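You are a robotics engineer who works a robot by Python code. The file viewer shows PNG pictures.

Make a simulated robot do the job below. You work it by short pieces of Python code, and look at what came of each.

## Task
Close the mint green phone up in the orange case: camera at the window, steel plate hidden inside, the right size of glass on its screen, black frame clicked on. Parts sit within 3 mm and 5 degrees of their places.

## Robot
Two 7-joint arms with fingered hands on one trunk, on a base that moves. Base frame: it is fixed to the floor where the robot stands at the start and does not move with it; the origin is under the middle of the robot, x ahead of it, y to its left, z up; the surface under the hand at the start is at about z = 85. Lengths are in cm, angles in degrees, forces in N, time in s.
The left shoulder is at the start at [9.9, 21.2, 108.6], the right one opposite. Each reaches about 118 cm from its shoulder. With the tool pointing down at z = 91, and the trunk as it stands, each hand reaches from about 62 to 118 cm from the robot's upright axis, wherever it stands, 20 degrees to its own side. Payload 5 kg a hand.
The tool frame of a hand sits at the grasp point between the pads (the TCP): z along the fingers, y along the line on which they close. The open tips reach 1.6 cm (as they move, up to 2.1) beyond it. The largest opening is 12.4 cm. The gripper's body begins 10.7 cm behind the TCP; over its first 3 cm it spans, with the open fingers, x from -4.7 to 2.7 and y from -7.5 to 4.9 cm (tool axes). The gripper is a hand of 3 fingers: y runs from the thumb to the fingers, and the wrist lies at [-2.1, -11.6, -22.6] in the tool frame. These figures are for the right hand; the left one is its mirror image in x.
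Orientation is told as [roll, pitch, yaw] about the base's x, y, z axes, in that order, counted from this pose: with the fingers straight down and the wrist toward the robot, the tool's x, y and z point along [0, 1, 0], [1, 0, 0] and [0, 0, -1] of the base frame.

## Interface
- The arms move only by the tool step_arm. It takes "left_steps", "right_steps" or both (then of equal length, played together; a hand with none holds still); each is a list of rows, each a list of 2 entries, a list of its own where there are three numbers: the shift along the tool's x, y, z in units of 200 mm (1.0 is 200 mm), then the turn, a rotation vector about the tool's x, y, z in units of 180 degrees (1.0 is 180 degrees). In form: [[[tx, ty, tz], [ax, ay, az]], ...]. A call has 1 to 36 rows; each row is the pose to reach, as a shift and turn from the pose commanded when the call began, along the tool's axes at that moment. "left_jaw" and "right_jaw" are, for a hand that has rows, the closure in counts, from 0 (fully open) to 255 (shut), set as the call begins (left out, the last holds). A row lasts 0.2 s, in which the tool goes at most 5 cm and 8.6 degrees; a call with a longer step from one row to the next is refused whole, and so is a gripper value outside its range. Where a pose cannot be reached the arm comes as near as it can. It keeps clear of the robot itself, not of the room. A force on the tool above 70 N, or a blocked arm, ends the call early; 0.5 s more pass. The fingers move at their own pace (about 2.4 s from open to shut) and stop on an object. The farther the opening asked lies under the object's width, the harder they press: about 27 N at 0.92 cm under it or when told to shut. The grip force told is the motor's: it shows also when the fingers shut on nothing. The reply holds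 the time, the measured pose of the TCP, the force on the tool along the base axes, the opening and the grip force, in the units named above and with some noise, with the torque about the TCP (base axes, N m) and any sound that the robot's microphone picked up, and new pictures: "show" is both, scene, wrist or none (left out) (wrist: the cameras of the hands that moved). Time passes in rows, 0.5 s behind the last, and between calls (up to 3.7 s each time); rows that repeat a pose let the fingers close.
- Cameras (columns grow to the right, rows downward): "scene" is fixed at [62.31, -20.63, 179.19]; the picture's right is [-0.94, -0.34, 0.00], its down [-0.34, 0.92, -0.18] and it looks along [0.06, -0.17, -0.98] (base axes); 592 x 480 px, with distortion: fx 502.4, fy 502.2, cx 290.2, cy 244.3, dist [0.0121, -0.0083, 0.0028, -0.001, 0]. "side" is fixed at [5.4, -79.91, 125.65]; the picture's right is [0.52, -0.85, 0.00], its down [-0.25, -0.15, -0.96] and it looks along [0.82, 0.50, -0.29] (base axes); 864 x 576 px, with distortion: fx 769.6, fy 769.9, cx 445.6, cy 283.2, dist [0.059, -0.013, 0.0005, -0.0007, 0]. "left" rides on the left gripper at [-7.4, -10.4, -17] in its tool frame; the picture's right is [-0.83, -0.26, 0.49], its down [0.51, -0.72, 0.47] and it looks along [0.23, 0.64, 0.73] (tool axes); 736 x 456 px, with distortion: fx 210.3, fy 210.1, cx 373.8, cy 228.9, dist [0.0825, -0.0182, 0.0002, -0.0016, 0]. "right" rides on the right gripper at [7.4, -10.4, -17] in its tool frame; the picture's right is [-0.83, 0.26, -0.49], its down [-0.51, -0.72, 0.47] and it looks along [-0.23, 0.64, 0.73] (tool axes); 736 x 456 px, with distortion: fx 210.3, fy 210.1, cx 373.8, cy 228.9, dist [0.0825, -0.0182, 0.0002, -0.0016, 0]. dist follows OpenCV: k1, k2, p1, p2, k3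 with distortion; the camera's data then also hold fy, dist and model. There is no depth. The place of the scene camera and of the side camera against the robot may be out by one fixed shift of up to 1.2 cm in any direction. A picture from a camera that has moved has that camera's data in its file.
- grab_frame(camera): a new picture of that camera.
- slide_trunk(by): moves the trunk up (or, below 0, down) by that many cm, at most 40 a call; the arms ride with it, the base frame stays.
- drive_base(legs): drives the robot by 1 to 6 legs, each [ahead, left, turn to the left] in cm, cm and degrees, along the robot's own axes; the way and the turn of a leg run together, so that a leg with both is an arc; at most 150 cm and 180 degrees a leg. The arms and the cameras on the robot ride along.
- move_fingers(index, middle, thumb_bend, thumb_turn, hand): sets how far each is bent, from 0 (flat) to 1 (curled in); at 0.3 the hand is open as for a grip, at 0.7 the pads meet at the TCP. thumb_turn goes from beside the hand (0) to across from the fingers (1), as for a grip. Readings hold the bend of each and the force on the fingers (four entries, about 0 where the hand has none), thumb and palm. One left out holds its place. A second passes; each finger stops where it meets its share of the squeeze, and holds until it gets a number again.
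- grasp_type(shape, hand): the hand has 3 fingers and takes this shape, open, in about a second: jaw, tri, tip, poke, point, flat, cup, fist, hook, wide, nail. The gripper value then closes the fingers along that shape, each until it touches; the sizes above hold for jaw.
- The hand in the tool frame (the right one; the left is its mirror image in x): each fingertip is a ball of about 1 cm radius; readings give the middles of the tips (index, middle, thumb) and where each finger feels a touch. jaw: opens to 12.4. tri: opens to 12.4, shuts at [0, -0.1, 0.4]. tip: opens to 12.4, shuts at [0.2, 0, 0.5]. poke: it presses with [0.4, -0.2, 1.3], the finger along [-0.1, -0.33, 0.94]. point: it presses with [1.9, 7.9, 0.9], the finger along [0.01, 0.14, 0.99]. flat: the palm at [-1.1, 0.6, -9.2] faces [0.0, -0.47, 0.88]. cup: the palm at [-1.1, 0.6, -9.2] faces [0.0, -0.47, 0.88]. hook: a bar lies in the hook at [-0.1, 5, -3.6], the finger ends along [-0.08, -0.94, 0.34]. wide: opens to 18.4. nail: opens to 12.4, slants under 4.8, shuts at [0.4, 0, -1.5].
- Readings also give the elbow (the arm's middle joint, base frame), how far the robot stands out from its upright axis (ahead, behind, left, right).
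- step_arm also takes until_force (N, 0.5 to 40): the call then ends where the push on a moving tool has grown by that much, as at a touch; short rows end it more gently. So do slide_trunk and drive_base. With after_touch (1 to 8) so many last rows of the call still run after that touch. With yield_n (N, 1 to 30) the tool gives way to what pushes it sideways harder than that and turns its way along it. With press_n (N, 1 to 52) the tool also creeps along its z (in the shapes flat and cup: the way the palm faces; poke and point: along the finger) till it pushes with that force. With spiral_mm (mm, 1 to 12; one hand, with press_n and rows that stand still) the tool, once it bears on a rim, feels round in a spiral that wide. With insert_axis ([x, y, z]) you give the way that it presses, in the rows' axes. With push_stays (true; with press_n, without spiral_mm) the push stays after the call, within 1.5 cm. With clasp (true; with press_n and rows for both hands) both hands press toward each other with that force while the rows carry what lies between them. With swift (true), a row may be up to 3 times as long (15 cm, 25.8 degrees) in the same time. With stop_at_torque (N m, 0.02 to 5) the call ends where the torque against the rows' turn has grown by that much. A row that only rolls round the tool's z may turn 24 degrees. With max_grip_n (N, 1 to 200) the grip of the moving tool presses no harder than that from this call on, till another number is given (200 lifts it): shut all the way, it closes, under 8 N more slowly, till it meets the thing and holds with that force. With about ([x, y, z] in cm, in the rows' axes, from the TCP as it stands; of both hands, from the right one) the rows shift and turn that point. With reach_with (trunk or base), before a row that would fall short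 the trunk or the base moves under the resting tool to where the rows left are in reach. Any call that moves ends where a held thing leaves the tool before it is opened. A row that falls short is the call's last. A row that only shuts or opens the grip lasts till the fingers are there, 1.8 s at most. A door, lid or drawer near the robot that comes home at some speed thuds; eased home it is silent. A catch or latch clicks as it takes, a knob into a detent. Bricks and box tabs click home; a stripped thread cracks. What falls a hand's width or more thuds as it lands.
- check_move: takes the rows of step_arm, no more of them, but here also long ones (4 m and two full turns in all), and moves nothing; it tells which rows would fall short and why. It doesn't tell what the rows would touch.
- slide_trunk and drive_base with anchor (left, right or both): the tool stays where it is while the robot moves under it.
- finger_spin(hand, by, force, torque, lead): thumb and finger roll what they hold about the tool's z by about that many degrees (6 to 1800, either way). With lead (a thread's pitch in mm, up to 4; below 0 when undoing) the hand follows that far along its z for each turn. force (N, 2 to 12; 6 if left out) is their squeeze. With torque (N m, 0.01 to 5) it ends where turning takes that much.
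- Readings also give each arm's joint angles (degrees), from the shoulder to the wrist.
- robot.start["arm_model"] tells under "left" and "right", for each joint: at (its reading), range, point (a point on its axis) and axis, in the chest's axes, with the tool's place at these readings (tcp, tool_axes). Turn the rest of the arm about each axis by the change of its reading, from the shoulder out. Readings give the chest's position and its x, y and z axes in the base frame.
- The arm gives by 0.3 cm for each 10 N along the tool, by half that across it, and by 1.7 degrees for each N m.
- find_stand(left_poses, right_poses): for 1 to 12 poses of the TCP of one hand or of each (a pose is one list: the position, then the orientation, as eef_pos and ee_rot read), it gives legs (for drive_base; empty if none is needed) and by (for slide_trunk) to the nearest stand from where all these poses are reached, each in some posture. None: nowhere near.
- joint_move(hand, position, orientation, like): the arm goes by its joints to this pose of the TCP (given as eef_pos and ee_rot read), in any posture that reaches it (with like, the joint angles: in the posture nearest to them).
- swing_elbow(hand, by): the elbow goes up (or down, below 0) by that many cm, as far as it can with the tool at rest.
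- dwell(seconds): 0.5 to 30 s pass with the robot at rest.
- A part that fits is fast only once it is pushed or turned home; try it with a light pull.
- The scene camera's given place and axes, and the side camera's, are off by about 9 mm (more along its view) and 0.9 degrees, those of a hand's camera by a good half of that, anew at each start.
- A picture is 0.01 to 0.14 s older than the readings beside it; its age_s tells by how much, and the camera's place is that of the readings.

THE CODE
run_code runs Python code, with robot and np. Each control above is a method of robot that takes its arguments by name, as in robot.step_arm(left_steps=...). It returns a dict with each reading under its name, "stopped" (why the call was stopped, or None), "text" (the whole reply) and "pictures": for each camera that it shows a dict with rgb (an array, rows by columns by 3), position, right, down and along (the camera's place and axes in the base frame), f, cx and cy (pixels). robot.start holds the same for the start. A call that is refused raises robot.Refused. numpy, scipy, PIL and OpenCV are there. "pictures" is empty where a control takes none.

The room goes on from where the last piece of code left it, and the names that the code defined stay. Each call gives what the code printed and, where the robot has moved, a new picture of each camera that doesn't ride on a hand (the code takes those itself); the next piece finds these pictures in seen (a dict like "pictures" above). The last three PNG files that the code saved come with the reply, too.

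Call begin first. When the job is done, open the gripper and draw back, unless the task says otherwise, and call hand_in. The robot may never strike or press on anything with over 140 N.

Request:
begin()

```text
The code runs in /workdir/runs/start0.
time_s: 0.0
left_eef_pos: [71.67, -4.33, 112.93]
left_ee_rot: [0.0, 0.0, 0.0]
left_force: [-0.6, 0.7, -0.3]
left_moment: [-0.02, -0.01, -0.01]
left_grip_width: 12.34
left_gripper_force: 0.1
left_shape: jaw
left_bend: [0.3, 0.3, 0.3, 0.97]
left_finger forces: [0.0, 0.0, 0.1, 0.1, 0.0, 0.0]
left_fingertips: [[-0.88, 7.12, 0.43], [1.64, 7.09, 0.52], [-0.07, -7.24, 0.19]]
left_joint angles: [126.5, 19.6, -55.7, 105.3, 58.9, -115.2, 67.9]
left_elbow: [55.95, 34.7, 110.76]
right_eef_pos: [53.1, -67.75, 110.02]
right_ee_rot: [0.0, 0.0, 0.0]
right_force: [-0.6, -0.3, 0.8]
right_moment: [-0.01, 0.02, 0.0]
right_grip_width: 12.37
right_gripper_force: 0.0
right_shape: jaw
right_bend: [0.3, 0.3, 0.3, 0.97]
right_finger forces: [0.0, 0.0, 0.0, 0.0, 0.1, 0.1]
right_fingertips: [[0.93, 7.07, 0.36], [-1.66, 7.23, 0.46], [-0.07, -7.2, 0.16]]
right_joint angles: [47.6, 146.7, -41.2, 103.3, -8.6, 36.2, 136.1]
right_elbow: [4.85, -49.15, 147.18]
trunk travel left (down, up): [-27.5, 28.8]
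robot x, y, heading: [-0.07, 0.53, 0.0]
stands out: [81.3, 29.7, 43.0, 76.7]
chest position: [8.32, 0.04, 109.83]
chest axes: [[0.8074, 0.0, -0.59], [0.0, 1.0, 0.0], [0.59, 0.0, 0.8074]]
at 0 s; pictures: scene, side
```

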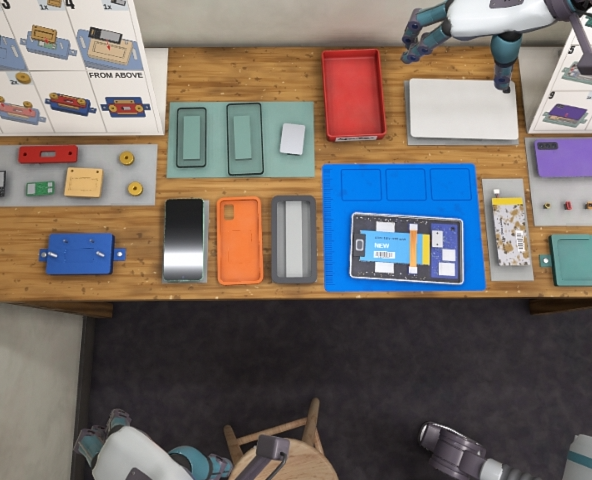

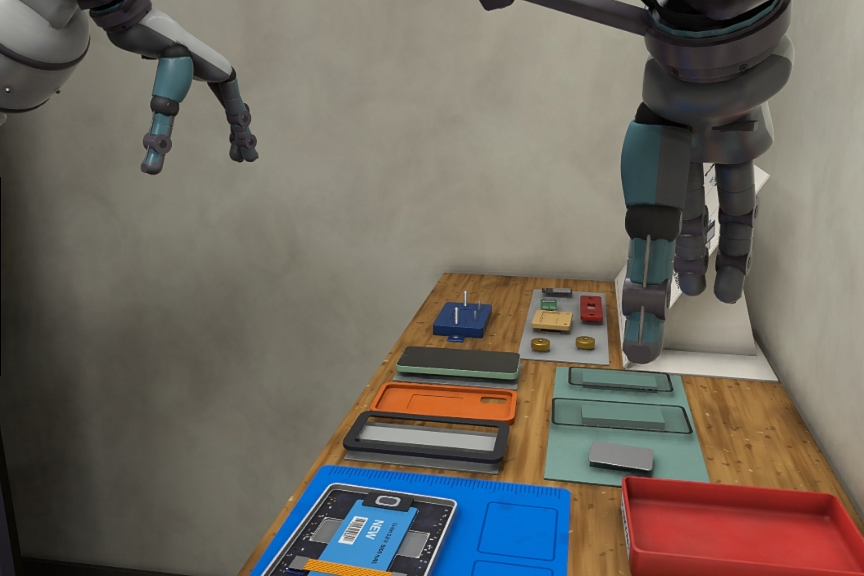

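```python
import numpy as np, cv2
from PIL import Image
s=robot.start
print(s.keys())
for k,v in s['pictures'].items():
    print(k,{a:(b if a!='rgb' else b.shape) for a,b in v.items()})
print(s['arm_model'])
def save(rgb,name,box=None,sc=1):
    im=Image.fromarray(rgb)
    if box: im=im.crop(box)
    if sc!=1: im=im.resize((int(im.width*sc),int(im.height*sc)),Image.LANCZOS)
    im.save(name)
save(s['pictures']['scene']['rgb'],'a.png',(140,80,340,300),5)
save(s['pictures']['side']['rgb'],'b.png',(320,320,740,500),3)
r=robot.grab_frame(camera='right'); print(r.keys()); 
save(r['pictures']['right']['rgb'],'c.png',None,1.5)
```

```text
dict_keys(['stopped', 'text', 'time_s', 'left_eef_pos', 'left_ee_rot', 'left_force', 'left_moment', 'left_grip_width', 'left_gripper_force', 'left_shape', 'left_bend', 'left_finger forces', 'left_fingertips', 'left_joint angles', 'left_elbow', 'right_eef_pos', 'right_ee_rot', 'right_force', 'right_moment', 'right_grip_width', 'right_gripper_force', 'right_shape', 'right_bend', 'right_finger forces', 'right_fingertips', 'right_joint angles', 'right_elbow', 'trunk travel left (down, up)', 'robot x, y, heading', 'stands out', 'chest position', 'chest axes', 'pictures', 'arm_model'])
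scene {'position': array([ 62.31, -20.63, 179.19]), 'right': array([-0.9387, -0.3447,  0.    ]), 'down': array([-0.3389,  0.9227, -0.1837]), 'along': array([ 0.0633, -0.1725, -0.983 ]), 'f': 502.4, 'cx': 290.2, 'cy': 244.3, 'fy': 502.2, 'dist': array([ 0.0121, -0.0083,  0.0028, -0.001 ,  0.    ]), 'model': 'radial', 'age_s': 0.036, 'rgb': (480, 592, 3)}
right {'position': array([ 42.74, -60.38, 126.99]), 'right': array([ 0.2613, -0.8295,  0.4937]), 'down': array([-0.7213, -0.5076, -0.4711]), 'along': array([ 0.6414, -0.233 , -0.731 ]), 'f': 210.3, 'cx': 373.8, 'cy': 228.9, 'fy': 210.1, 'dist': array([ 0.0825, -0.0182,  0.0002, -0.0016,  0.    ]), 'model': 'radial', 'age_s': 0.026, 'rgb': (456, 736, 3)}
left {'position': array([ 61.36, -11.66, 129.88]), 'right': array([-0.2624, -0.8295, -0.493 ]), 'down': array([-0.7204,  0.5083, -0.4718]), 'along': array([ 0.642 ,  0.2313, -0.731 ]), 'f': 210.3, 'cx': 373.8, 'cy': 228.9, 'fy': 210.1, 'dist': array([ 0.0825, -0.0182,  0.0002, -0.0016,  0.    ]), 'model': 'radial', 'age_s': 0.04, 'rgb': (456, 736, 3)}
side {'position': array([  5.4 , -79.91, 125.65]), 'right': array([ 0.521 , -0.8536,  0.    ]), 'down': array([-0.2476, -0.1511, -0.957 ]), 'along': array([ 0.8169,  0.4986, -0.29  ]), 'f': 769.6, 'cx': 445.6, 'cy': 283.2, 'fy': 769.9, 'dist': array([ 0.059 , -0.013 ,  0.0005, -0.0007,  0.    ]), 'model': 'radial', 'age_s': 0.036, 'rgb': (576, 864, 3)}
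{'left': {'at': [126.5, 19.63, -55.66, 105.29, 58.95, -115.17, 67.92], 'range': [[-66.0, 170.0], [-23.0, 147.0], [-147.0, 147.0], [2.0, 144.0], [-164.0, 164.0], [-115.0, 115.0], [-172.0, 172.0]], 'point': [[2.0, 12.79, 0.0], [2.0, 21.17, 0.0], [12.87, 25.99, 8.04], [37.82, 34.45, 29.02], [35.98, 23.02, 37.89], [26.72, -2.16, 51.37], [31.98, -2.16, 49.78]], 'axis': [[0.0, -1.0, 0.0], [-0.5948, 0.0, 0.8039], [-0.7572, -0.3359, -0.5602], [0.6434, -0.5314, -0.551], [0.3083, 0.8387, -0.4488], [-0.2684, -0.376, -0.8869], [-0.9571, -0.0002, 0.2897]], 'slides': [False, False, False, False, False, False, False], 'tcp': [49.37, -4.29, 39.99], 'tool_axes': [[-0.0002, 1.0, 0.0], [0.8074, 0.0001, 0.5901], [0.5901, 0.0001, -0.8074]]}, 'right': {'at': [47.56, 146.68, -41.18, 103.32, -8.58, 36.16, 136.11], 'range': [[-66.0, 170.0], [-23.0, 147.0], [-147.0, 147.0], [2.0, 144.0], [-164.0, 164.0], [-115.0, 115.0], [-172.0, 172.0]], 'point': [[2.0, -12.8, 0.0], [2.0, -21.17, 0.0], [-6.85, -29.06, 8.09], [-24.72, -49.43, 28.09], [-13.57, -57.58, 32.76], [13.34, -69.86, 37.96], [18.6, -69.86, 36.37]], 'axis': [[0.0, -1.0, 0.0], [-0.6748, 0.0, -0.738], [-0.6166, -0.5494, 0.5639], [0.1392, 0.6289, 0.765], [0.8961, -0.4088, 0.173], [0.2006, 0.7205, 0.6638], [0.9571, 0.0004, -0.2897]], 'slides': [False, False, False, False, False, False, False], 'tcp': [35.99, -67.72, 26.59], 'tool_axes': [[-0.0003, 1.0, 0.0003], [0.8073, 0.0, 0.5901], [0.5901, 0.0004, -0.8073]]}}
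dict_keys(['stopped', 'text', 'taken', 'pictures'])
at 0 s; pictures: a.png, b.png, c.png
```

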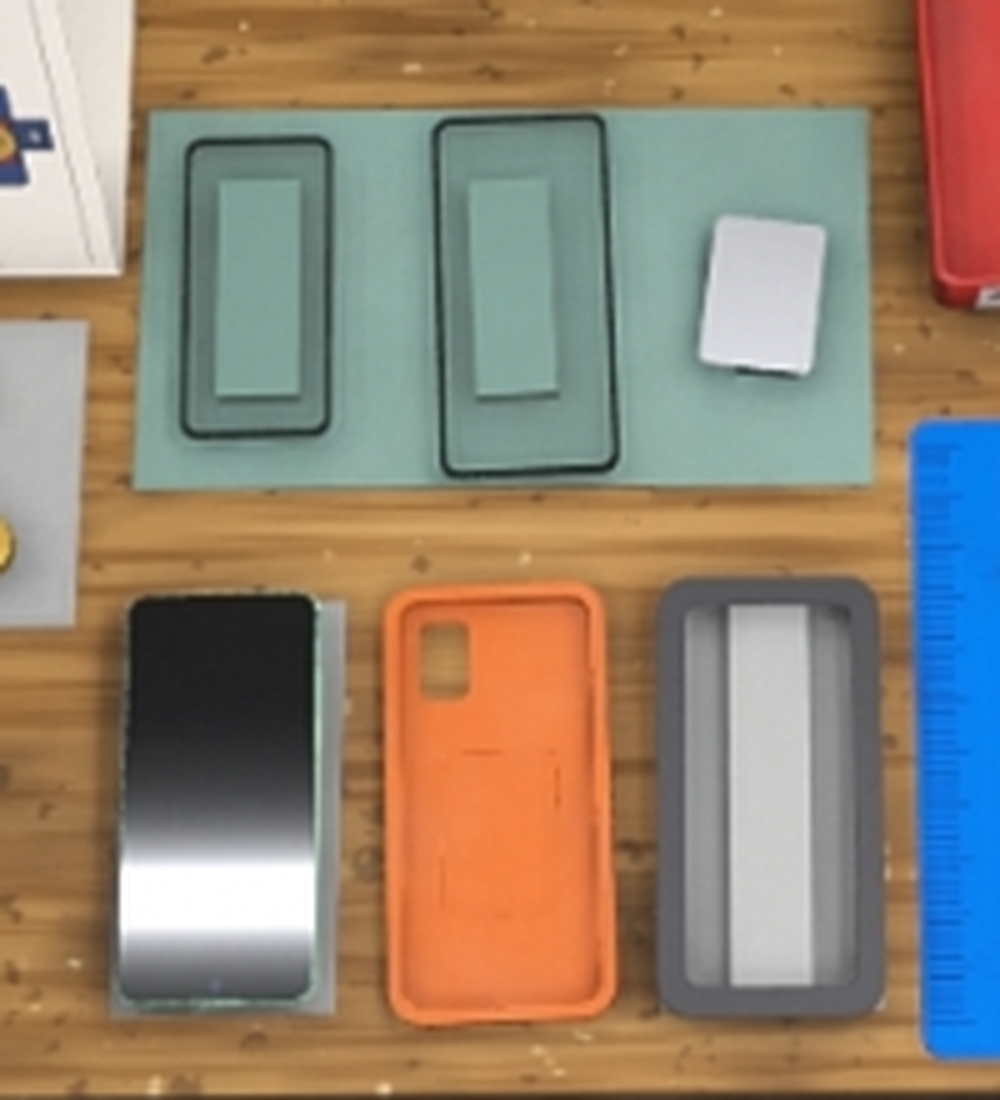

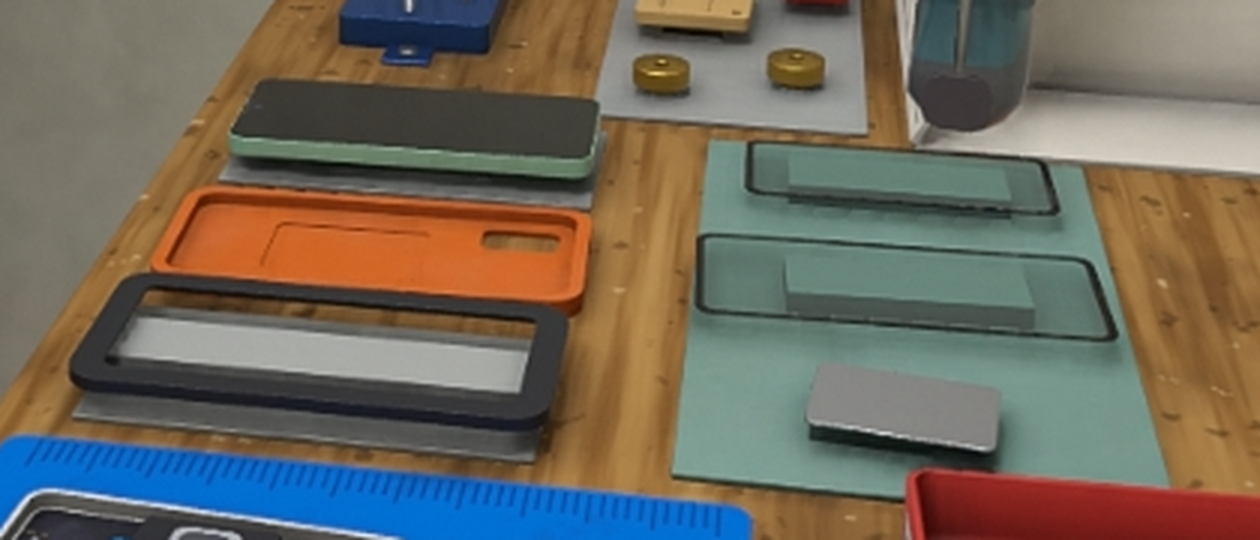

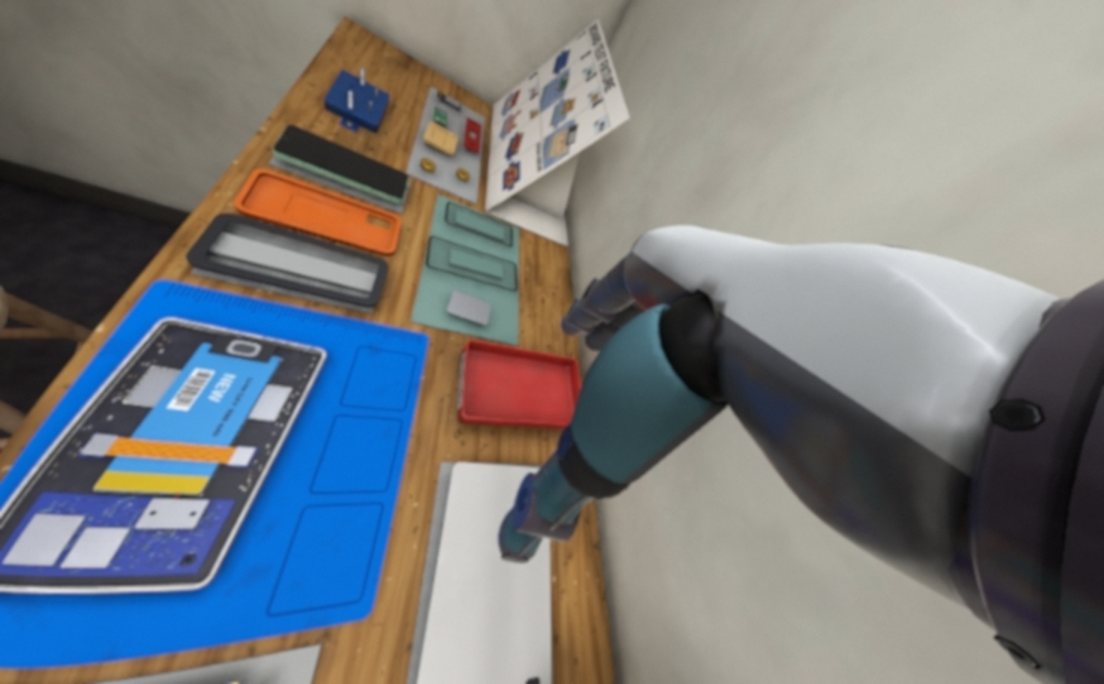

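```python
from scipy.spatial.transform import Rotation as Rot
def Kof(c): return np.array([[c['f'],0,c['cx']],[0,c.get('fy',c['f']),c['cy']],[0,0,1.]])
def Rof(c): 
    M=np.array([c['right'],c['down'],c['along']],float); u,_,vt=np.linalg.svd(M); return u@vt
def proj(c,P):
    P=np.atleast_2d(np.array(P,float)); Q=(P-c['position'])@Rof(c).T
    x=Q[:,0]/Q[:,2]; y=Q[:,1]/Q[:,2]; k1,k2,p1,p2,k3=c['dist']; r2=x*x+y*y
    d=1+k1*r2+k2*r2**2+k3*r2**3
    xd=x*d+2*p1*x*y+p2*(r2+2*x*x); yd=y*d+p1*(r2+2*y*y)+2*p2*x*y
    return np.c_[c['f']*xd+c['cx'],c['fy']*yd+c['cy']]
def ray(c,uv):
    p=cv2.undistortPointsIter(np.array(uv,float).reshape(-1,1,2),Kof(c),np.array(c['dist'],float),None,None,(3,100,1e-9)).reshape(-1,2)
    d=np.c_[p,np.ones(len(p))]@Rof(c); return d/np.linalg.norm(d,axis=1,keepdims=True)
def back(c,uv,z):
    d=ray(c,uv); t=(z-c['position'][2])/d[:,2]; return c['position']+d*t[:,None]
def tri(obs):
    A=np.zeros((3,3));b=np.zeros(3)
    for c,uv in obs:
        d=ray(c,uv)[0]; M=np.eye(3)-np.outer(d,d); A+=M;b+=M@c['position']
    P=np.linalg.solve(A,b); return P,[np.round(proj(c,P)[0]-uv,1) for c,uv in obs]
np.set_printoptions(precision=2,suppress=True)
sc0=s['pictures']['scene']; sd0=s['pictures']['side']; rc0=s['pictures']['right']
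def A(u,v): return (140+u/5-0.4,80+v/5-0.4)
def B(u,v): return (320+u/3-0.33,320+v/3-0.33)
def C(u,v): return (u/1.5-.17,v/1.5-.17)
for n,a,b,c in [('mat near left',A(135,487),B(710,141),C(438,196)),('mat near right',A(874,485),B(673,476),C(413,322)),('mat far left',A(151,111),B(1085,168),C(519,228)),('window',A(445,660),B(521,241),C(378,222)),('plate',A(763,295),B(904,408),C(468,308))]:
    print(n,tri([(sc0,a),(sd0,b)]),tri([(sc0,a),(rc0,c)]))
for n,a in [('phone',A(220,800)),('case',A(500,800)),('frame',A(770,797)),('g1',A(257,287)),('g2',A(526,295)),('plate',A(763,295)),('edgeL',(0,301)),('edgeR',(590,297)),('stool',(280,470)),('backL',(170,48)),('backR',(500,47))]:
    print(n,back(sc0,a,85.5))
save(s['pictures']['left']['rgb'],'c.png',None,1.5)
```

```text
mat near left (array([ 96.16, -41.87,  84.18]), [array([-0.4, -1.5]), array([-2.1,  0.7])]) (array([ 95.85, -41.47,  84.24]), [array([0.2, 0.7]), array([ 0.5, -0. ])])
mat near right (array([ 68.91, -52.17,  84.2 ]), [array([-0.6, -2.5]), array([-4.8,  1.4])]) (array([ 68.77, -51.83,  84.38]), [array([-0.4, -1. ]), array([-1.1,  0.2])])
mat far left (array([101.81, -57.02,  84.16]), [array([-0.4, -2.4]), array([-3.4,  1.4])]) (array([101.27, -56.33,  84.86]), [array([-0. , -0.1]), array([-0.1,  0. ])])
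window (array([ 82.12, -39.54,  84.32]), [array([-0.5, -1.9]), array([-2.9,  0.8])]) (array([ 81.73, -39.06,  84.69]), [array([0.3, 0.6]), array([ 0.6, -0. ])])
plate (array([ 75.61, -57.78,  85.18]), [array([-0.4, -2.5]), array([-4.7,  1.6])]) (array([ 75.26, -57.09,  85.63]), [array([0.1, 0.2]), array([ 0.2, -0. ])])
phone [[ 87.66 -30.96  85.5 ]]
case [[ 77.68 -34.61  85.5 ]]
frame [[ 68.09 -38.25  85.5 ]]
g1 [[ 94.18 -50.59  85.5 ]]
g2 [[ 84.09 -53.94  85.5 ]]
plate [[ 75.3  -57.17  85.5 ]]
edgeL [[115.04  -8.65  85.5 ]]
edgeR [[ 12.68 -47.01  85.5 ]]
stool [[56.21  1.07 85.5 ]]
backL [[105.52 -67.02  85.5 ]]
backR [[ 42.19 -90.58  85.5 ]]
at 0 s; pictures: c.png
```

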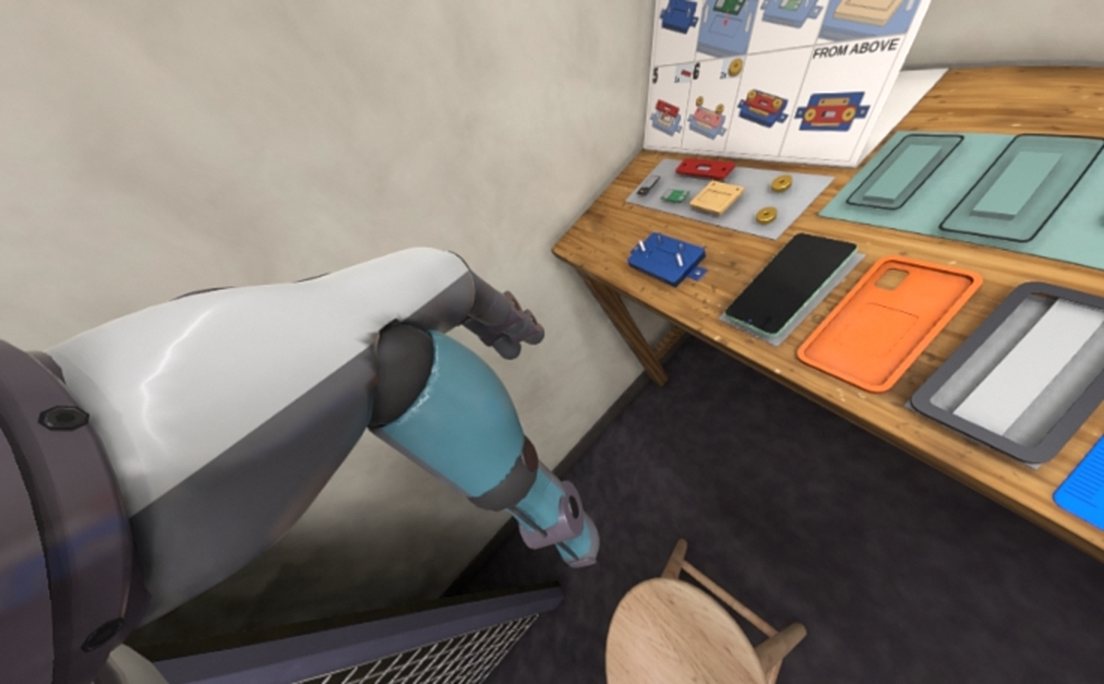

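```python
R0=np.array([[0,1,0],[1,0,0],[0,0,-1.]]).T
def Rrpy(rpy): return Rot.from_euler('xyz',rpy,degrees=True).as_matrix()@R0
def rpyR(R): return Rot.from_matrix(R@R0.T).as_euler('xyz',degrees=True)
TH=20.2
U=np.array([np.cos(np.radians(TH)),np.sin(np.radians(TH)),0]); N=np.array([U[1],-U[0],0]); Z=np.array([0,0,1.])
def W(u,n,z): return u*U+n*N+z*Z
def UN(P): P=np.array(P); return np.stack([P@U,P@N,P@Z],-1)
lc0=s['pictures']['left']
print('stool',tri([(sc0,(280,485)),(lc0,C(688,650))]))
for n,p in [('phone',[87.66,-30.96,87]),('case',[77.68,-34.61,87]),('g2',[84.09,-53.94,87]),('plate',[75.3,-57.17,87]),('frame',[68.09,-38.25,87])]:
    print(n,UN(p))
    for yaw in [20,110,-70,-160]:
        for h in ['right','left']:
            r=robot.find_stand(**{h+'_poses':[p+[0,0,yaw]]})
            print('  ',h,yaw,r['text'][:200].replace('\n',' | '))
```

```text
stool (array([ 47.61,  31.65, -24.42]), [array([-1.2,  0.1]), array([0.8, 1. ])])
phone [71.58 59.32 87.  ]
   right 20 legs: [] | by: 0.0
   left 20 legs: [[7.5, -7.5, 0.0]] | by: -10.0
   right 110 legs: [[7.5, -7.5, 0.0], [0.0, 0.0, 15.0]] | by: 0.0
   left 110 legs: [[22.5, -22.5, 0.0]] | by: 0.0
   right -70 legs: [] | by: 0.0
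   left -70 legs: [[7.5, -15.0, 0.0]] | by: 0.0
   right -160 legs: [[15.0, -15.0, 0.0]] | by: 0.0
   left -160 legs: [[22.5, -22.5, 0.0]] | by: 0.0
case [60.95 59.3  87.  ]
   right 20 legs: [] | by: 0.0
   left 20 legs: [[7.5, -7.5, 0.0]] | by: 0.0
   right 110 legs: [[0.0, 0.0, 15.0]] | by: 0.0
   left 110 legs: [[15.0, -22.5, 0.0]] | by: 0.0
   right -70 legs: [] | by: 0.0
   left -70 legs: [[0.0, 0.0, -15.0]] | by: 0.0
   right -160 legs: [[0.0, 0.0, 15.0]] | by: 0.0
   left -160 legs: [[15.0, -15.0, 0.0]] | by: -10.0
g2 [60.29 79.66 87.  ]
   right 20 legs: [] | by: -10.0
   left 20 legs: [[15.0, -22.5, 0.0]] | by: 0.0
   right 110 legs: [[15.0, -15.0, 0.0]] | by: 0.0
   left 110 legs: [[30.0, -30.0, 0.0]] | by: 0.0
   right -70 legs: [] | by: 0.0
   left -70 legs: [[15.0, -15.0, 0.0]] | by: -10.0
   right -160 legs: [[15.0, -15.0, 0.0]] | by: 0.0
   left -160 legs: [[30.0, -30.0, 0.0]] | by: 0.0
plate [50.93 79.65 87.  ]
   right 20 legs: [] | by: 0.0
   left 20 legs: [[7.5, -22.5, 0.0]] | by: 0.0
   right 110 legs: [[7.5, -7.5, 0.0]] | by: -10.0
   left 110 legs: [[15.0, -37.5, 0.0]] | by: 0.0
   right -70 legs: [] | by: 0.0
   left -70 legs: [[15.0, -15.0, 0.0]] | by: 0.0
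   right -160 legs: [[7.5, -7.5, 0.0]] | by: 0.0
   left -160 legs: [[22.5, -30.0, 0.0]] | by: 0.0
frame [50.69 59.41 87.  ]
   right 20 legs: [] | by: 0.0
   left 20 legs: [[0.0, -7.5, 0.0]] | by: 0.0
   right 110 legs: [] | by: 0.0
   left 110 legs: [[15.0, -15.0, 0.0]] | by: 0.0
   right -70 legs: [] | by: 0.0
   left -70 legs: [] | by: 0.0
   right -160 legs: [] | by: 0.0
   left -160 legs: [[7.5, -7.5, 0.0], [0.0, 0.0, -15.0]] | by: 0.0
at 0 s; pictures: scene, side
```

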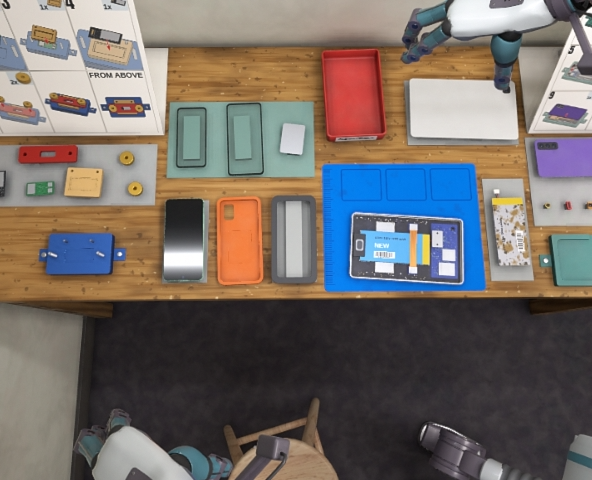

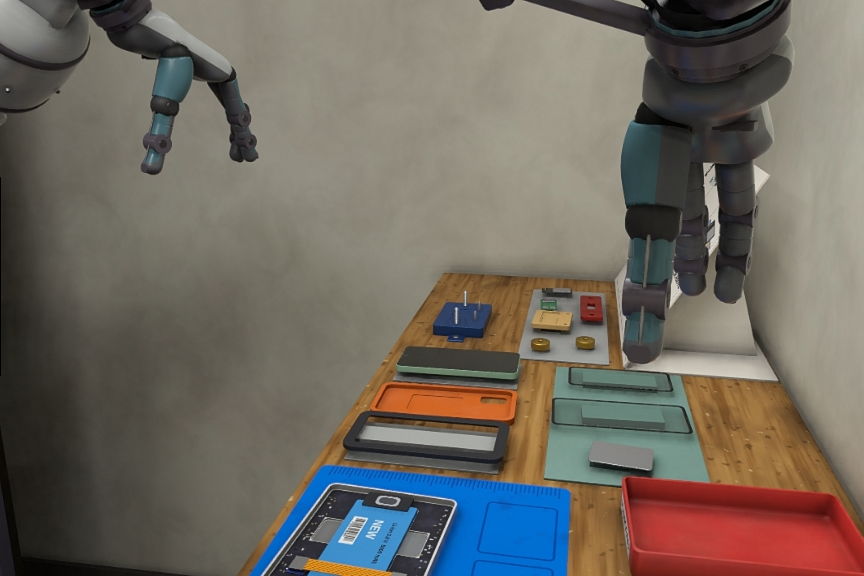

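```python
print('stool feet',back(sc0,[(317,399),(228,426)],0), back(lc0,[C(683,542),C(803,628)],0))
for z in (45,50,55,60,65): print(z,back(sc0,[(280,437),(337,480)],z)[:,:2].ravel(), back(lc0,[C(670,578),C(607,650),C(770,680)],z)[:,:2].ravel())
print('table legs',back(sc0,[(110,317),(530,312)],0),back(lc0,[C(660,383)],0))
print('grid',back(lc0,[C(560,590),C(535,615)],0))
last=s
cmd={h:(np.array(s[h+'_eef_pos'],float),Rrpy(s[h+'_ee_rot'])) for h in ('left','right')}
def meas(r,h='right'): return np.array(r[h+'_eef_pos'],float),Rrpy(r[h+'_ee_rot'])
def mkrows(h,wps,step=4.0,astep=7.0,hold=0):
    p0,Ra=cmd[h]; rows=[]; pp,Rp=p0,Ra
    for p,R in wps:
        p=np.array(p,float); rv=Rot.from_matrix(Rp.T@R).as_rotvec()
        n=max(1,int(np.ceil(max(np.linalg.norm(p-pp)/step,np.degrees(np.linalg.norm(rv))/astep)-1e-9)))
        for i in range(1,n+1):
            pi=pp+(p-pp)*i/n; Ri=Rp@Rot.from_rotvec(rv*i/n).as_matrix()
            rows.append([(Ra.T@(pi-p0)/20).tolist(),(Rot.from_matrix(Ra.T@Ri).as_rotvec()/np.pi).tolist()])
        pp,Rp=p,R
    rows+= [rows[-1]]*hold
    return rows
def Y(yaw,roll=0,pitch=0): return Rrpy([roll,pitch,yaw])
def chk(h,wps,**k):
    r=robot.check_move(**{h+'_steps':mkrows(h,wps,step=k.get('step',8),astep=k.get('astep',15))}); return r['text']
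print(chk('right',[(W(45,65,108),Y(20)),(W(55,62,98),Y(20))]))
print(robot.dwell(seconds=0.5)['text'])
```

```text
stool feet [[46.67 -4.7   0.  ]
 [72.04 13.9   0.  ]] [[72.84 13.16  0.  ]
 [47.97 -6.07  0.  ]]
45 [56.29  3.17 39.46  7.74] [64.21 10.27 57.46 28.46 48.16  0.93]
50 [56.51  2.29 40.31  6.68] [64.04  8.97 57.69 26.1  48.93  0.19]
55 [56.74  1.4  41.16  5.63] [63.87  7.68 57.92 23.73 49.71 -0.55]
60 [56.96  0.51 42.01  4.57] [63.7   6.39 58.15 21.37 50.49 -1.29]
65 [57.19 -0.37 42.86  3.51] [63.54  5.1  58.38 19.01 51.27 -2.04]
table legs [[124.45  -5.8    0.  ]
 [-14.04 -58.56   0.  ]] [[126.21  -6.72   0.  ]]
grid [[73.53 61.97  0.  ]
 [69.85 74.07  0.  ]]
every row is in reach
right fingertips at the last pose, as now bent (base frame): [[79.3, -35.9, 97.6], [80.3, -38.2, 97.5], [66.2, -41.6, 97.8]]
time_s: 0.5
left_eef_pos: [71.67, -4.32, 112.94]
left_ee_rot: [0.0, 0.0, 0.0]
left_force: [-0.1, -0.5, -0.4]
left_mean force: [-0.21, 0.29, -0.31]
left_moment: [0.01, 0.03, 0.0]
left_grip_width: 12.34
left_gripper_force: 0.0
left_shape: jaw
left_bend: [0.3, 0.3, 0.3, 0.97]
left_finger forces: [0.0, 0.1, 0.0, 0.0, 0.1, 0.1]
left_fingertips: [[-0.88, 7.12, 0.43], [1.64, 7.09, 0.52], [-0.07, -7.24, 0.19]]
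left_joint angles: [126.5, 19.6, -55.7, 105.3, 59.0, -115.2, 67.9]
left_elbow: [55.95, 34.7, 110.76]
right_eef_pos: [53.1, -67.75, 110.01]
right_ee_rot: [0.0, 0.0, 0.0]
right_force: [-0.9, -0.7, 0.1]
right_mean force: [-0.03, 0.32, -0.23]
right_moment: [-0.02, 0.01, 0.01]
right_grip_width: 12.37
right_gripper_force: 0.1
right_shape: jaw
right_bend: [0.3, 0.3, 0.3, 0.97]
right_finger forces: [0.0, 0.0, 0.0, 0.2, 0.1, 0.0]
right_fingertips: [[0.93, 7.07, 0.36], [-1.66, 7.23, 0.46], [-0.07, -7.2, 0.16]]
right_joint angles: [47.6, 146.7, -41.2, 103.3, -8.6, 36.2, 136.1]
right_elbow: [4.85, -49.15, 147.18]
trunk travel left (down, up): [-27.5, 28.8]
robot x, y, heading: [-0.07, 0.53, 0.0]
stands out: [81.3, 29.7, 43.0, 76.7]
chest position: [8.32, 0.04, 109.83]
chest axes: [[0.8074, 0.0, -0.59], [0.0, 1.0, 0.0], [0.59, 0.0, 0.8074]]
at 1 s; pictures: scene, side
```

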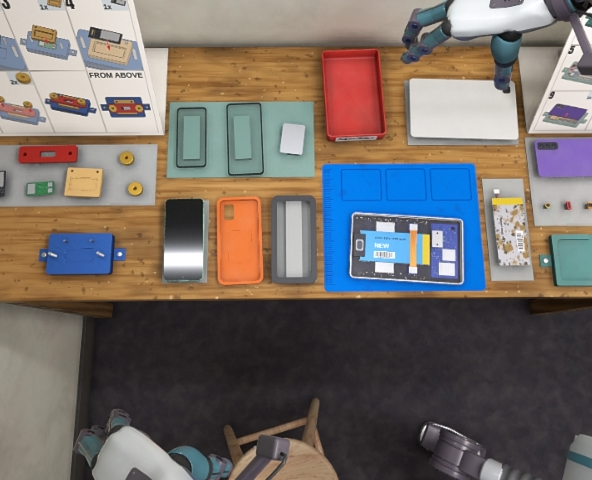

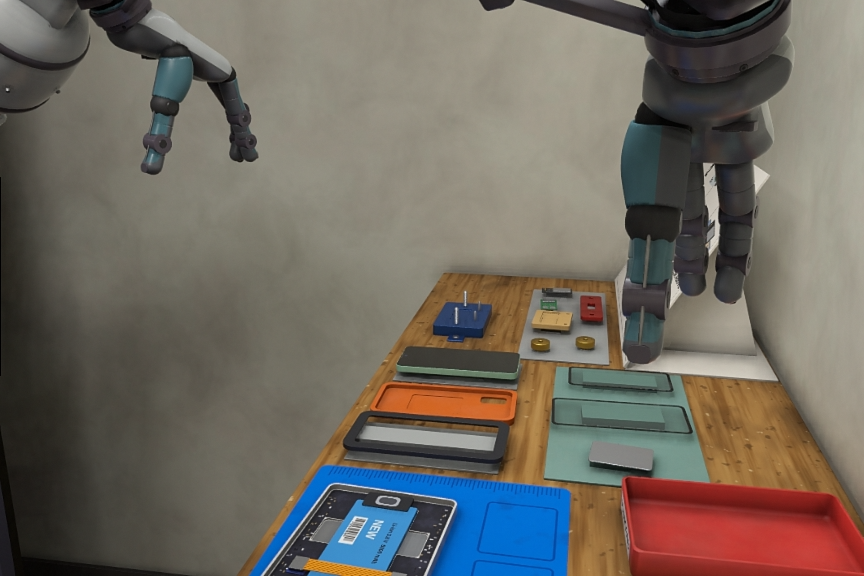

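```python
views=[]
def brief(r,h='right'):
    p,R=meas(r,h)
    print('t',r['time_s'],'stop',r['stopped'],'| UN',UN(p),'rot',r[h+'_ee_rot'],'F',r.get(h+'_mean force',r[h+'_force']),'w',r[h+'_grip_width'],'gf',r[h+'_gripper_force'],'| err',UN(p-cmd[h][0]),'q',r[h+'_joint angles'])
    extra=[l for l in r['text'].split('\n') if not any(l.startswith(x) for x in ('left_','right_','time_s','trunk travel','robot x','stands out','chest'))]
    if extra: print('   ',extra)
def go(wps,h='right',step=4.0,astep=7.0,hold=1,jaw=None,quiet=False,**k):
    global last
    if isinstance(wps,tuple): wps=[wps]
    rows=mkrows(h,wps,step,astep,hold)
    assert len(rows)<=36,len(rows)
    a={h+'_steps':rows}; 
    if jaw is not None: a[h+'_jaw']=int(jaw)
    r=robot.step_arm(**a,**k); last=r
    tgt=(np.array(wps[-1][0],float),wps[-1][1])
    cmd[h]=tgt
    if not quiet: brief(r,h)
    if r['stopped'] or 'press_n' in k: cmd[h]=meas(r,h)
    return r
def snap(cam='right',name=None,sc=1.5,box=None,keep=True):
    c=robot.grab_frame(camera=cam)['pictures'][cam]; c=dict(c); c['cam']=cam; c['state']=last
    if keep: views.append(c)
    if name: save(c['rgb'],name,box,sc)
    return c
go([(W(45,65,108),Y(20)),(W(55,62,98),Y(20))],hold=2)
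c=snap(name='a.png',sc=2)
print(c['position'],c['right'],c['along'])
go([(W(60,66,95),Y(20))],hold=2)
c=snap(name='b.png',sc=2)
```

```text
t 3.6 stop None | UN [54.89 61.89 98.09] rot [0.2, -0.1, 19.8] F [0.47, 0.39, -0.36] w 12.36 gf 0.0 | err [-0.11 -0.11  0.09] q [17.9, 145.6, -4.9, 109.4, -16.8, 18.0, 149.7]
    ["right joints allow a turn about the tool's z of: [0.0, -360.0]"]
[ 60.66 -35.77 114.9 ] [ 0.53 -0.69  0.49] [ 0.68 -0.   -0.73]
t 4.9 stop None | UN [59.88 66.06 94.82] rot [0.2, -0.1, 19.8] F [0.3, -0.13, -0.09] w 12.36 gf 0.0 | err [-0.12  0.06 -0.18] q [8.1, 143.2, 0.5, 99.5, -17.8, 19.8, 148.6]
    ["right joints allow a turn about the tool's z of: [10.0, -360.0]"]
at 5 s; pictures: scene, side, a.png, b.png
```

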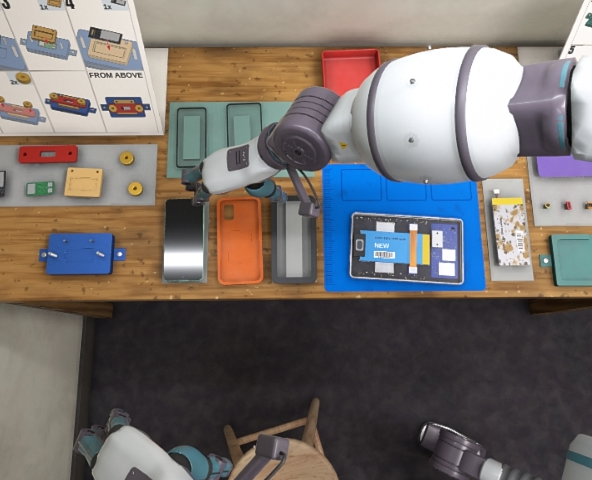

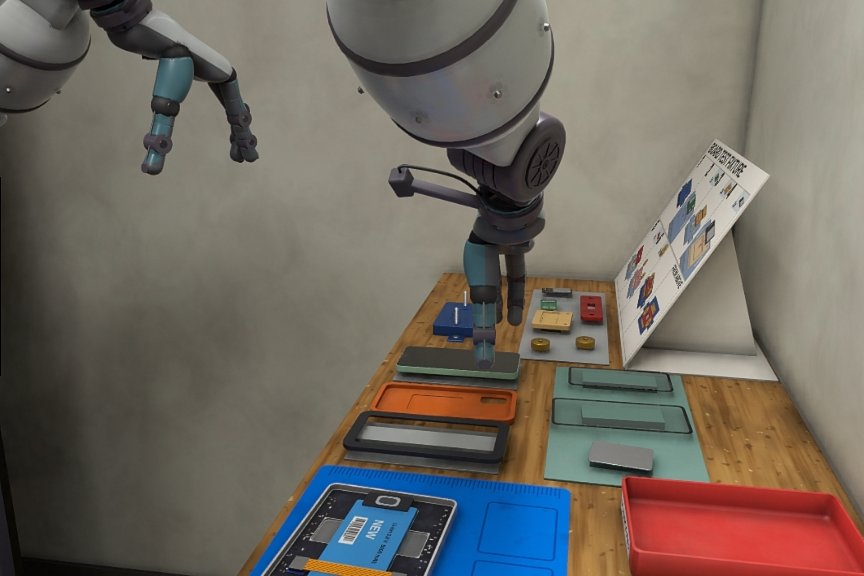

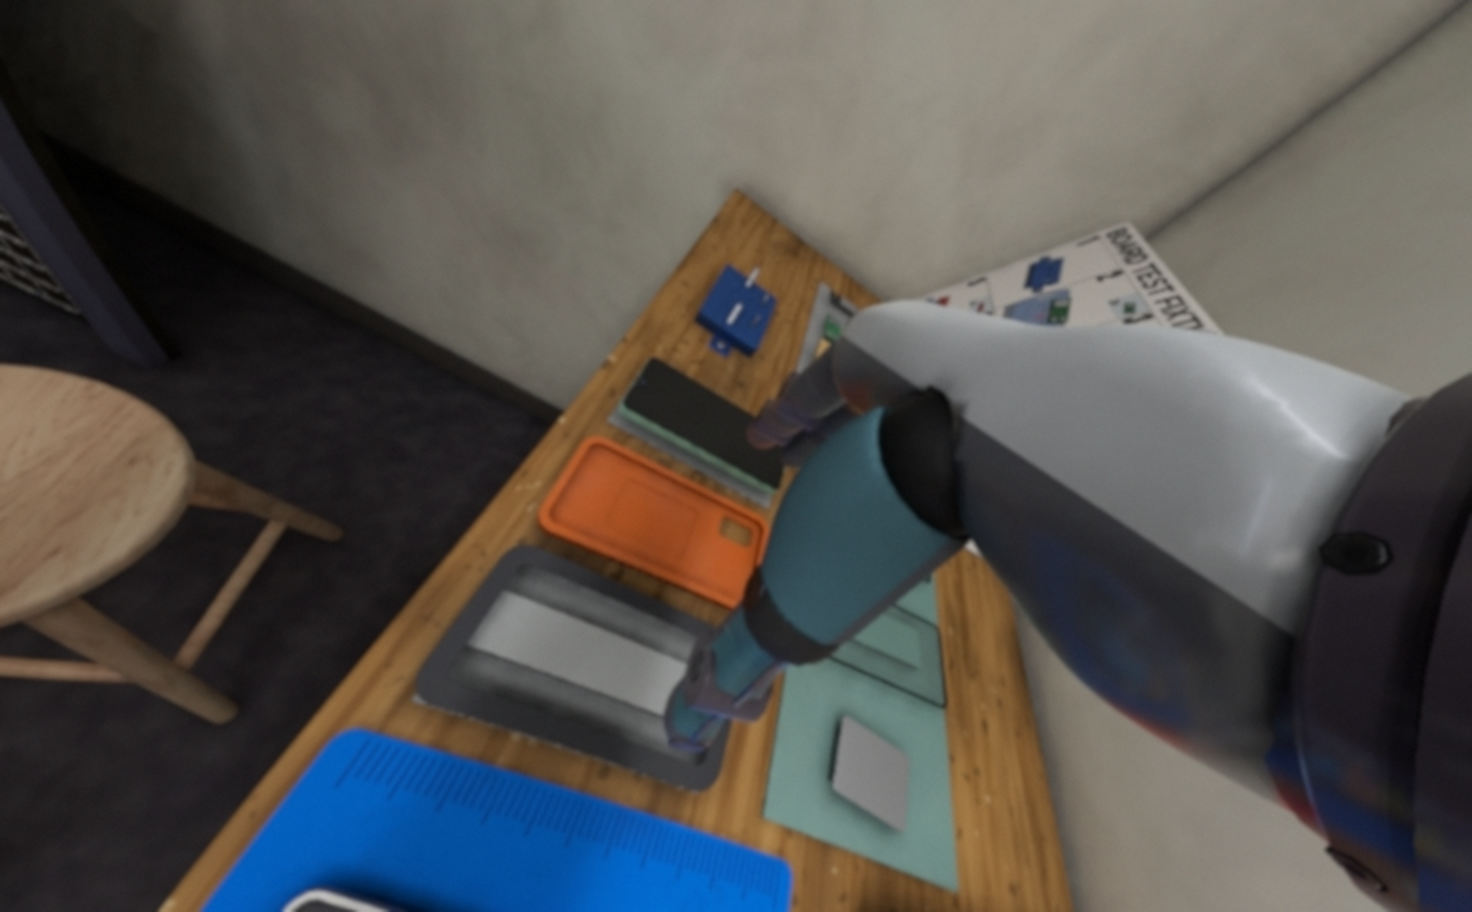

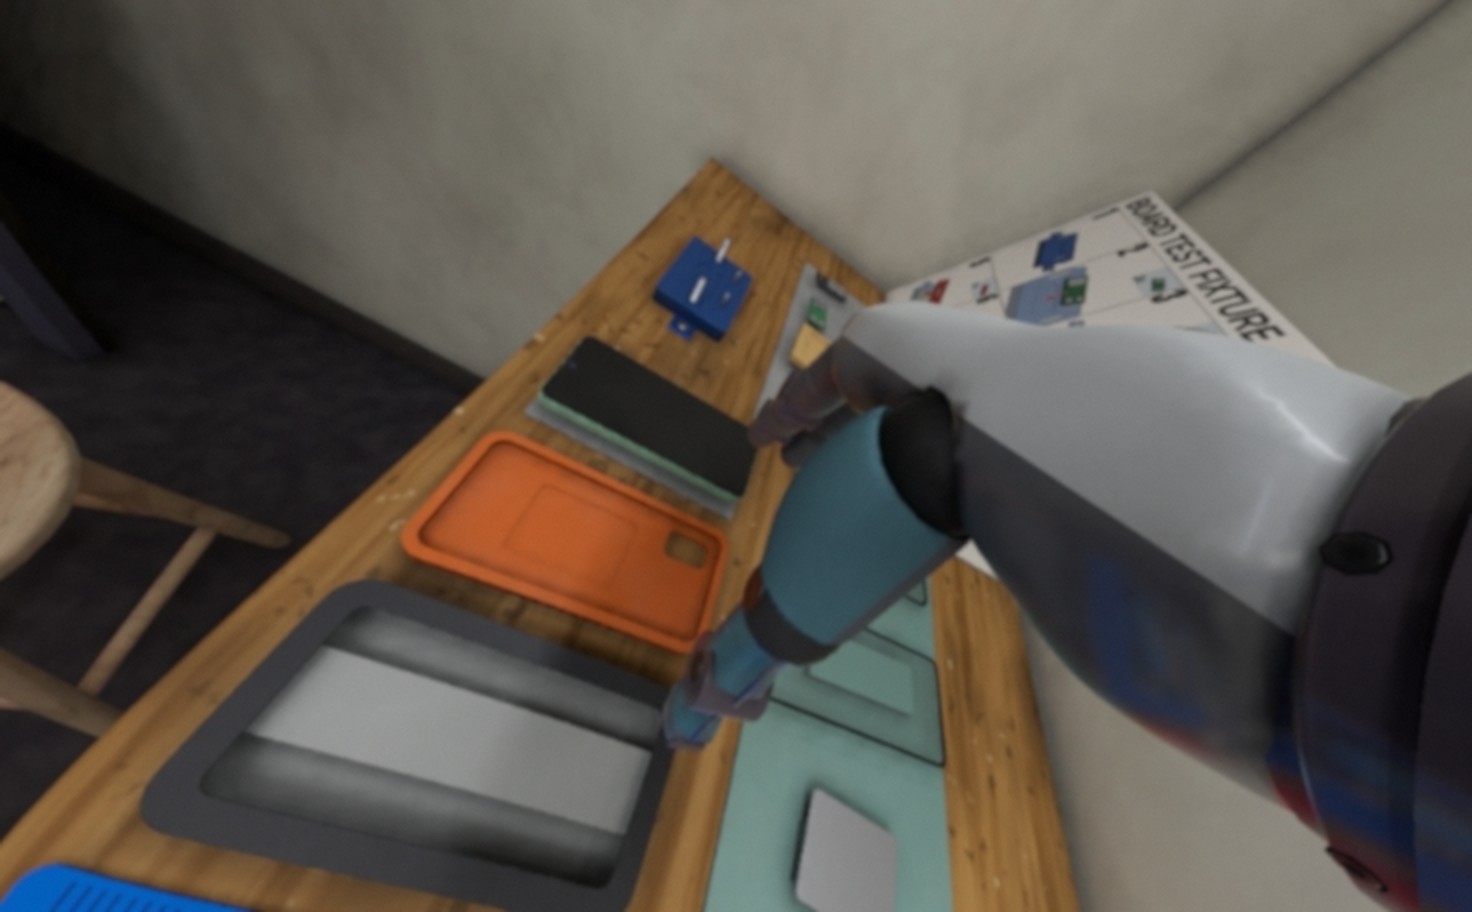

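```python
for wps in ([(W(68,66,95),Y(20))],[(W(60,82,96),Y(20))],[(W(55,62,97),Y(65)),(W(55,60,97),Y(110))],[(W(55,62,97),Y(65)),(W(55,60,97),Y(110)),(W(55,60,97),Y(200))],[(W(62,59,97),Y(65)),(W(62,59,97),Y(110)),(W(61,59,97),Y(200)),(W(61,59,87),Y(200))],[(W(60,66,97),Y(-20)),(W(60,66,97),Y(-70))]):
    print(chk('right',wps)); print()
go([(W(69,67,94),Y(20))],hold=2); c=snap(name='a.png',sc=2)
go([(W(63,84,96),Y(20))],hold=2); c=snap(name='b.png',sc=2)
go([(W(58,72,96),Y(50))],hold=2); c=snap(name='c.png',sc=2)
```

```text
every row is in reach
right fingertips at the last pose, as now bent (base frame): [[92.9, -35.1, 94.6], [93.8, -37.5, 94.5], [79.8, -40.9, 94.8]]

every row is in reach
right fingertips at the last pose, as now bent (base frame): [[90.9, -52.9, 95.6], [91.9, -55.2, 95.5], [77.8, -58.7, 95.8]]

every row is in reach
right fingertips at the last pose, as now bent (base frame): [[69.0, -30.9, 96.6], [71.3, -30.0, 96.5], [74.7, -44.0, 96.8]]

every row is in reach
right fingertips at the last pose, as now bent (base frame): [[65.9, -40.6, 96.6], [65.0, -38.2, 96.5], [79.0, -34.8, 96.8]]

right hand would fall short: row 13, 14 (row 13: joint 2, 7 at its end (1 is at the shoulder); short by 2.5 cm and 177.0 degrees; another posture of the arm reaches the last pose; with reach_with the robot looks for a place from which the rows are in reach)
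right fingertips at the last pose, as now bent (base frame): [[71.2, -37.5, 86.6], [70.2, -35.2, 86.5], [84.3, -31.8, 86.8]]

right hand would fall short: row 2, 3, 4, 5, 6, 7 (row 2: joint 2, 7 at its end (1 is at the shoulder); short by 0.8 cm and 15.0 degrees; another posture of the arm reaches the last pose; with reach_with the robot looks for a place from which the rows are in reach)
right fingertips at the last pose, as now bent (base frame): [[82.3, -47.5, 96.6], [80.0, -48.5, 96.5], [76.6, -34.4, 96.8]]

t 6.2 stop None | UN [69.04 66.98 93.95] rot [0.2, -0.1, 19.8] F [0.84, 0.28, 0.07] w 12.36 gf 0.0 | err [ 0.04 -0.02 -0.05] q [-3.9, 146.7, 8.9, 85.8, -15.8, 23.7, 149.4]
    ["right joints allow a turn about the tool's z of: [0.0, -90.0]"]
t 8.1 stop None | UN [62.95 84.17 95.98] rot [0.0, -0.1, 19.9] F [-0.19, -0.41, 0.29] w 12.36 gf 0.1 | err [-0.05  0.17 -0.02] q [-7.9, 135.0, 11.9, 67.3, -16.4, 40.0, 135.8]
    ["right joints allow a turn about the tool's z of: [20.0, -50.0]"]
t 9.8 stop None | UN [57.99 72.05 96.1 ] rot [-0.1, 0.0, 50.1] F [-0.86, 0.46, -0.18] w 12.36 gf 0.0 | err [-0.01  0.05  0.1 ] q [-0.7, 128.0, 17.3, 82.2, -20.8, 49.3, 116.7]
    ["right joints allow a turn about the tool's z of: [40.0, -320.0]"]
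at 10 s; pictures: scene, side, a.png, b.png, c.png
```

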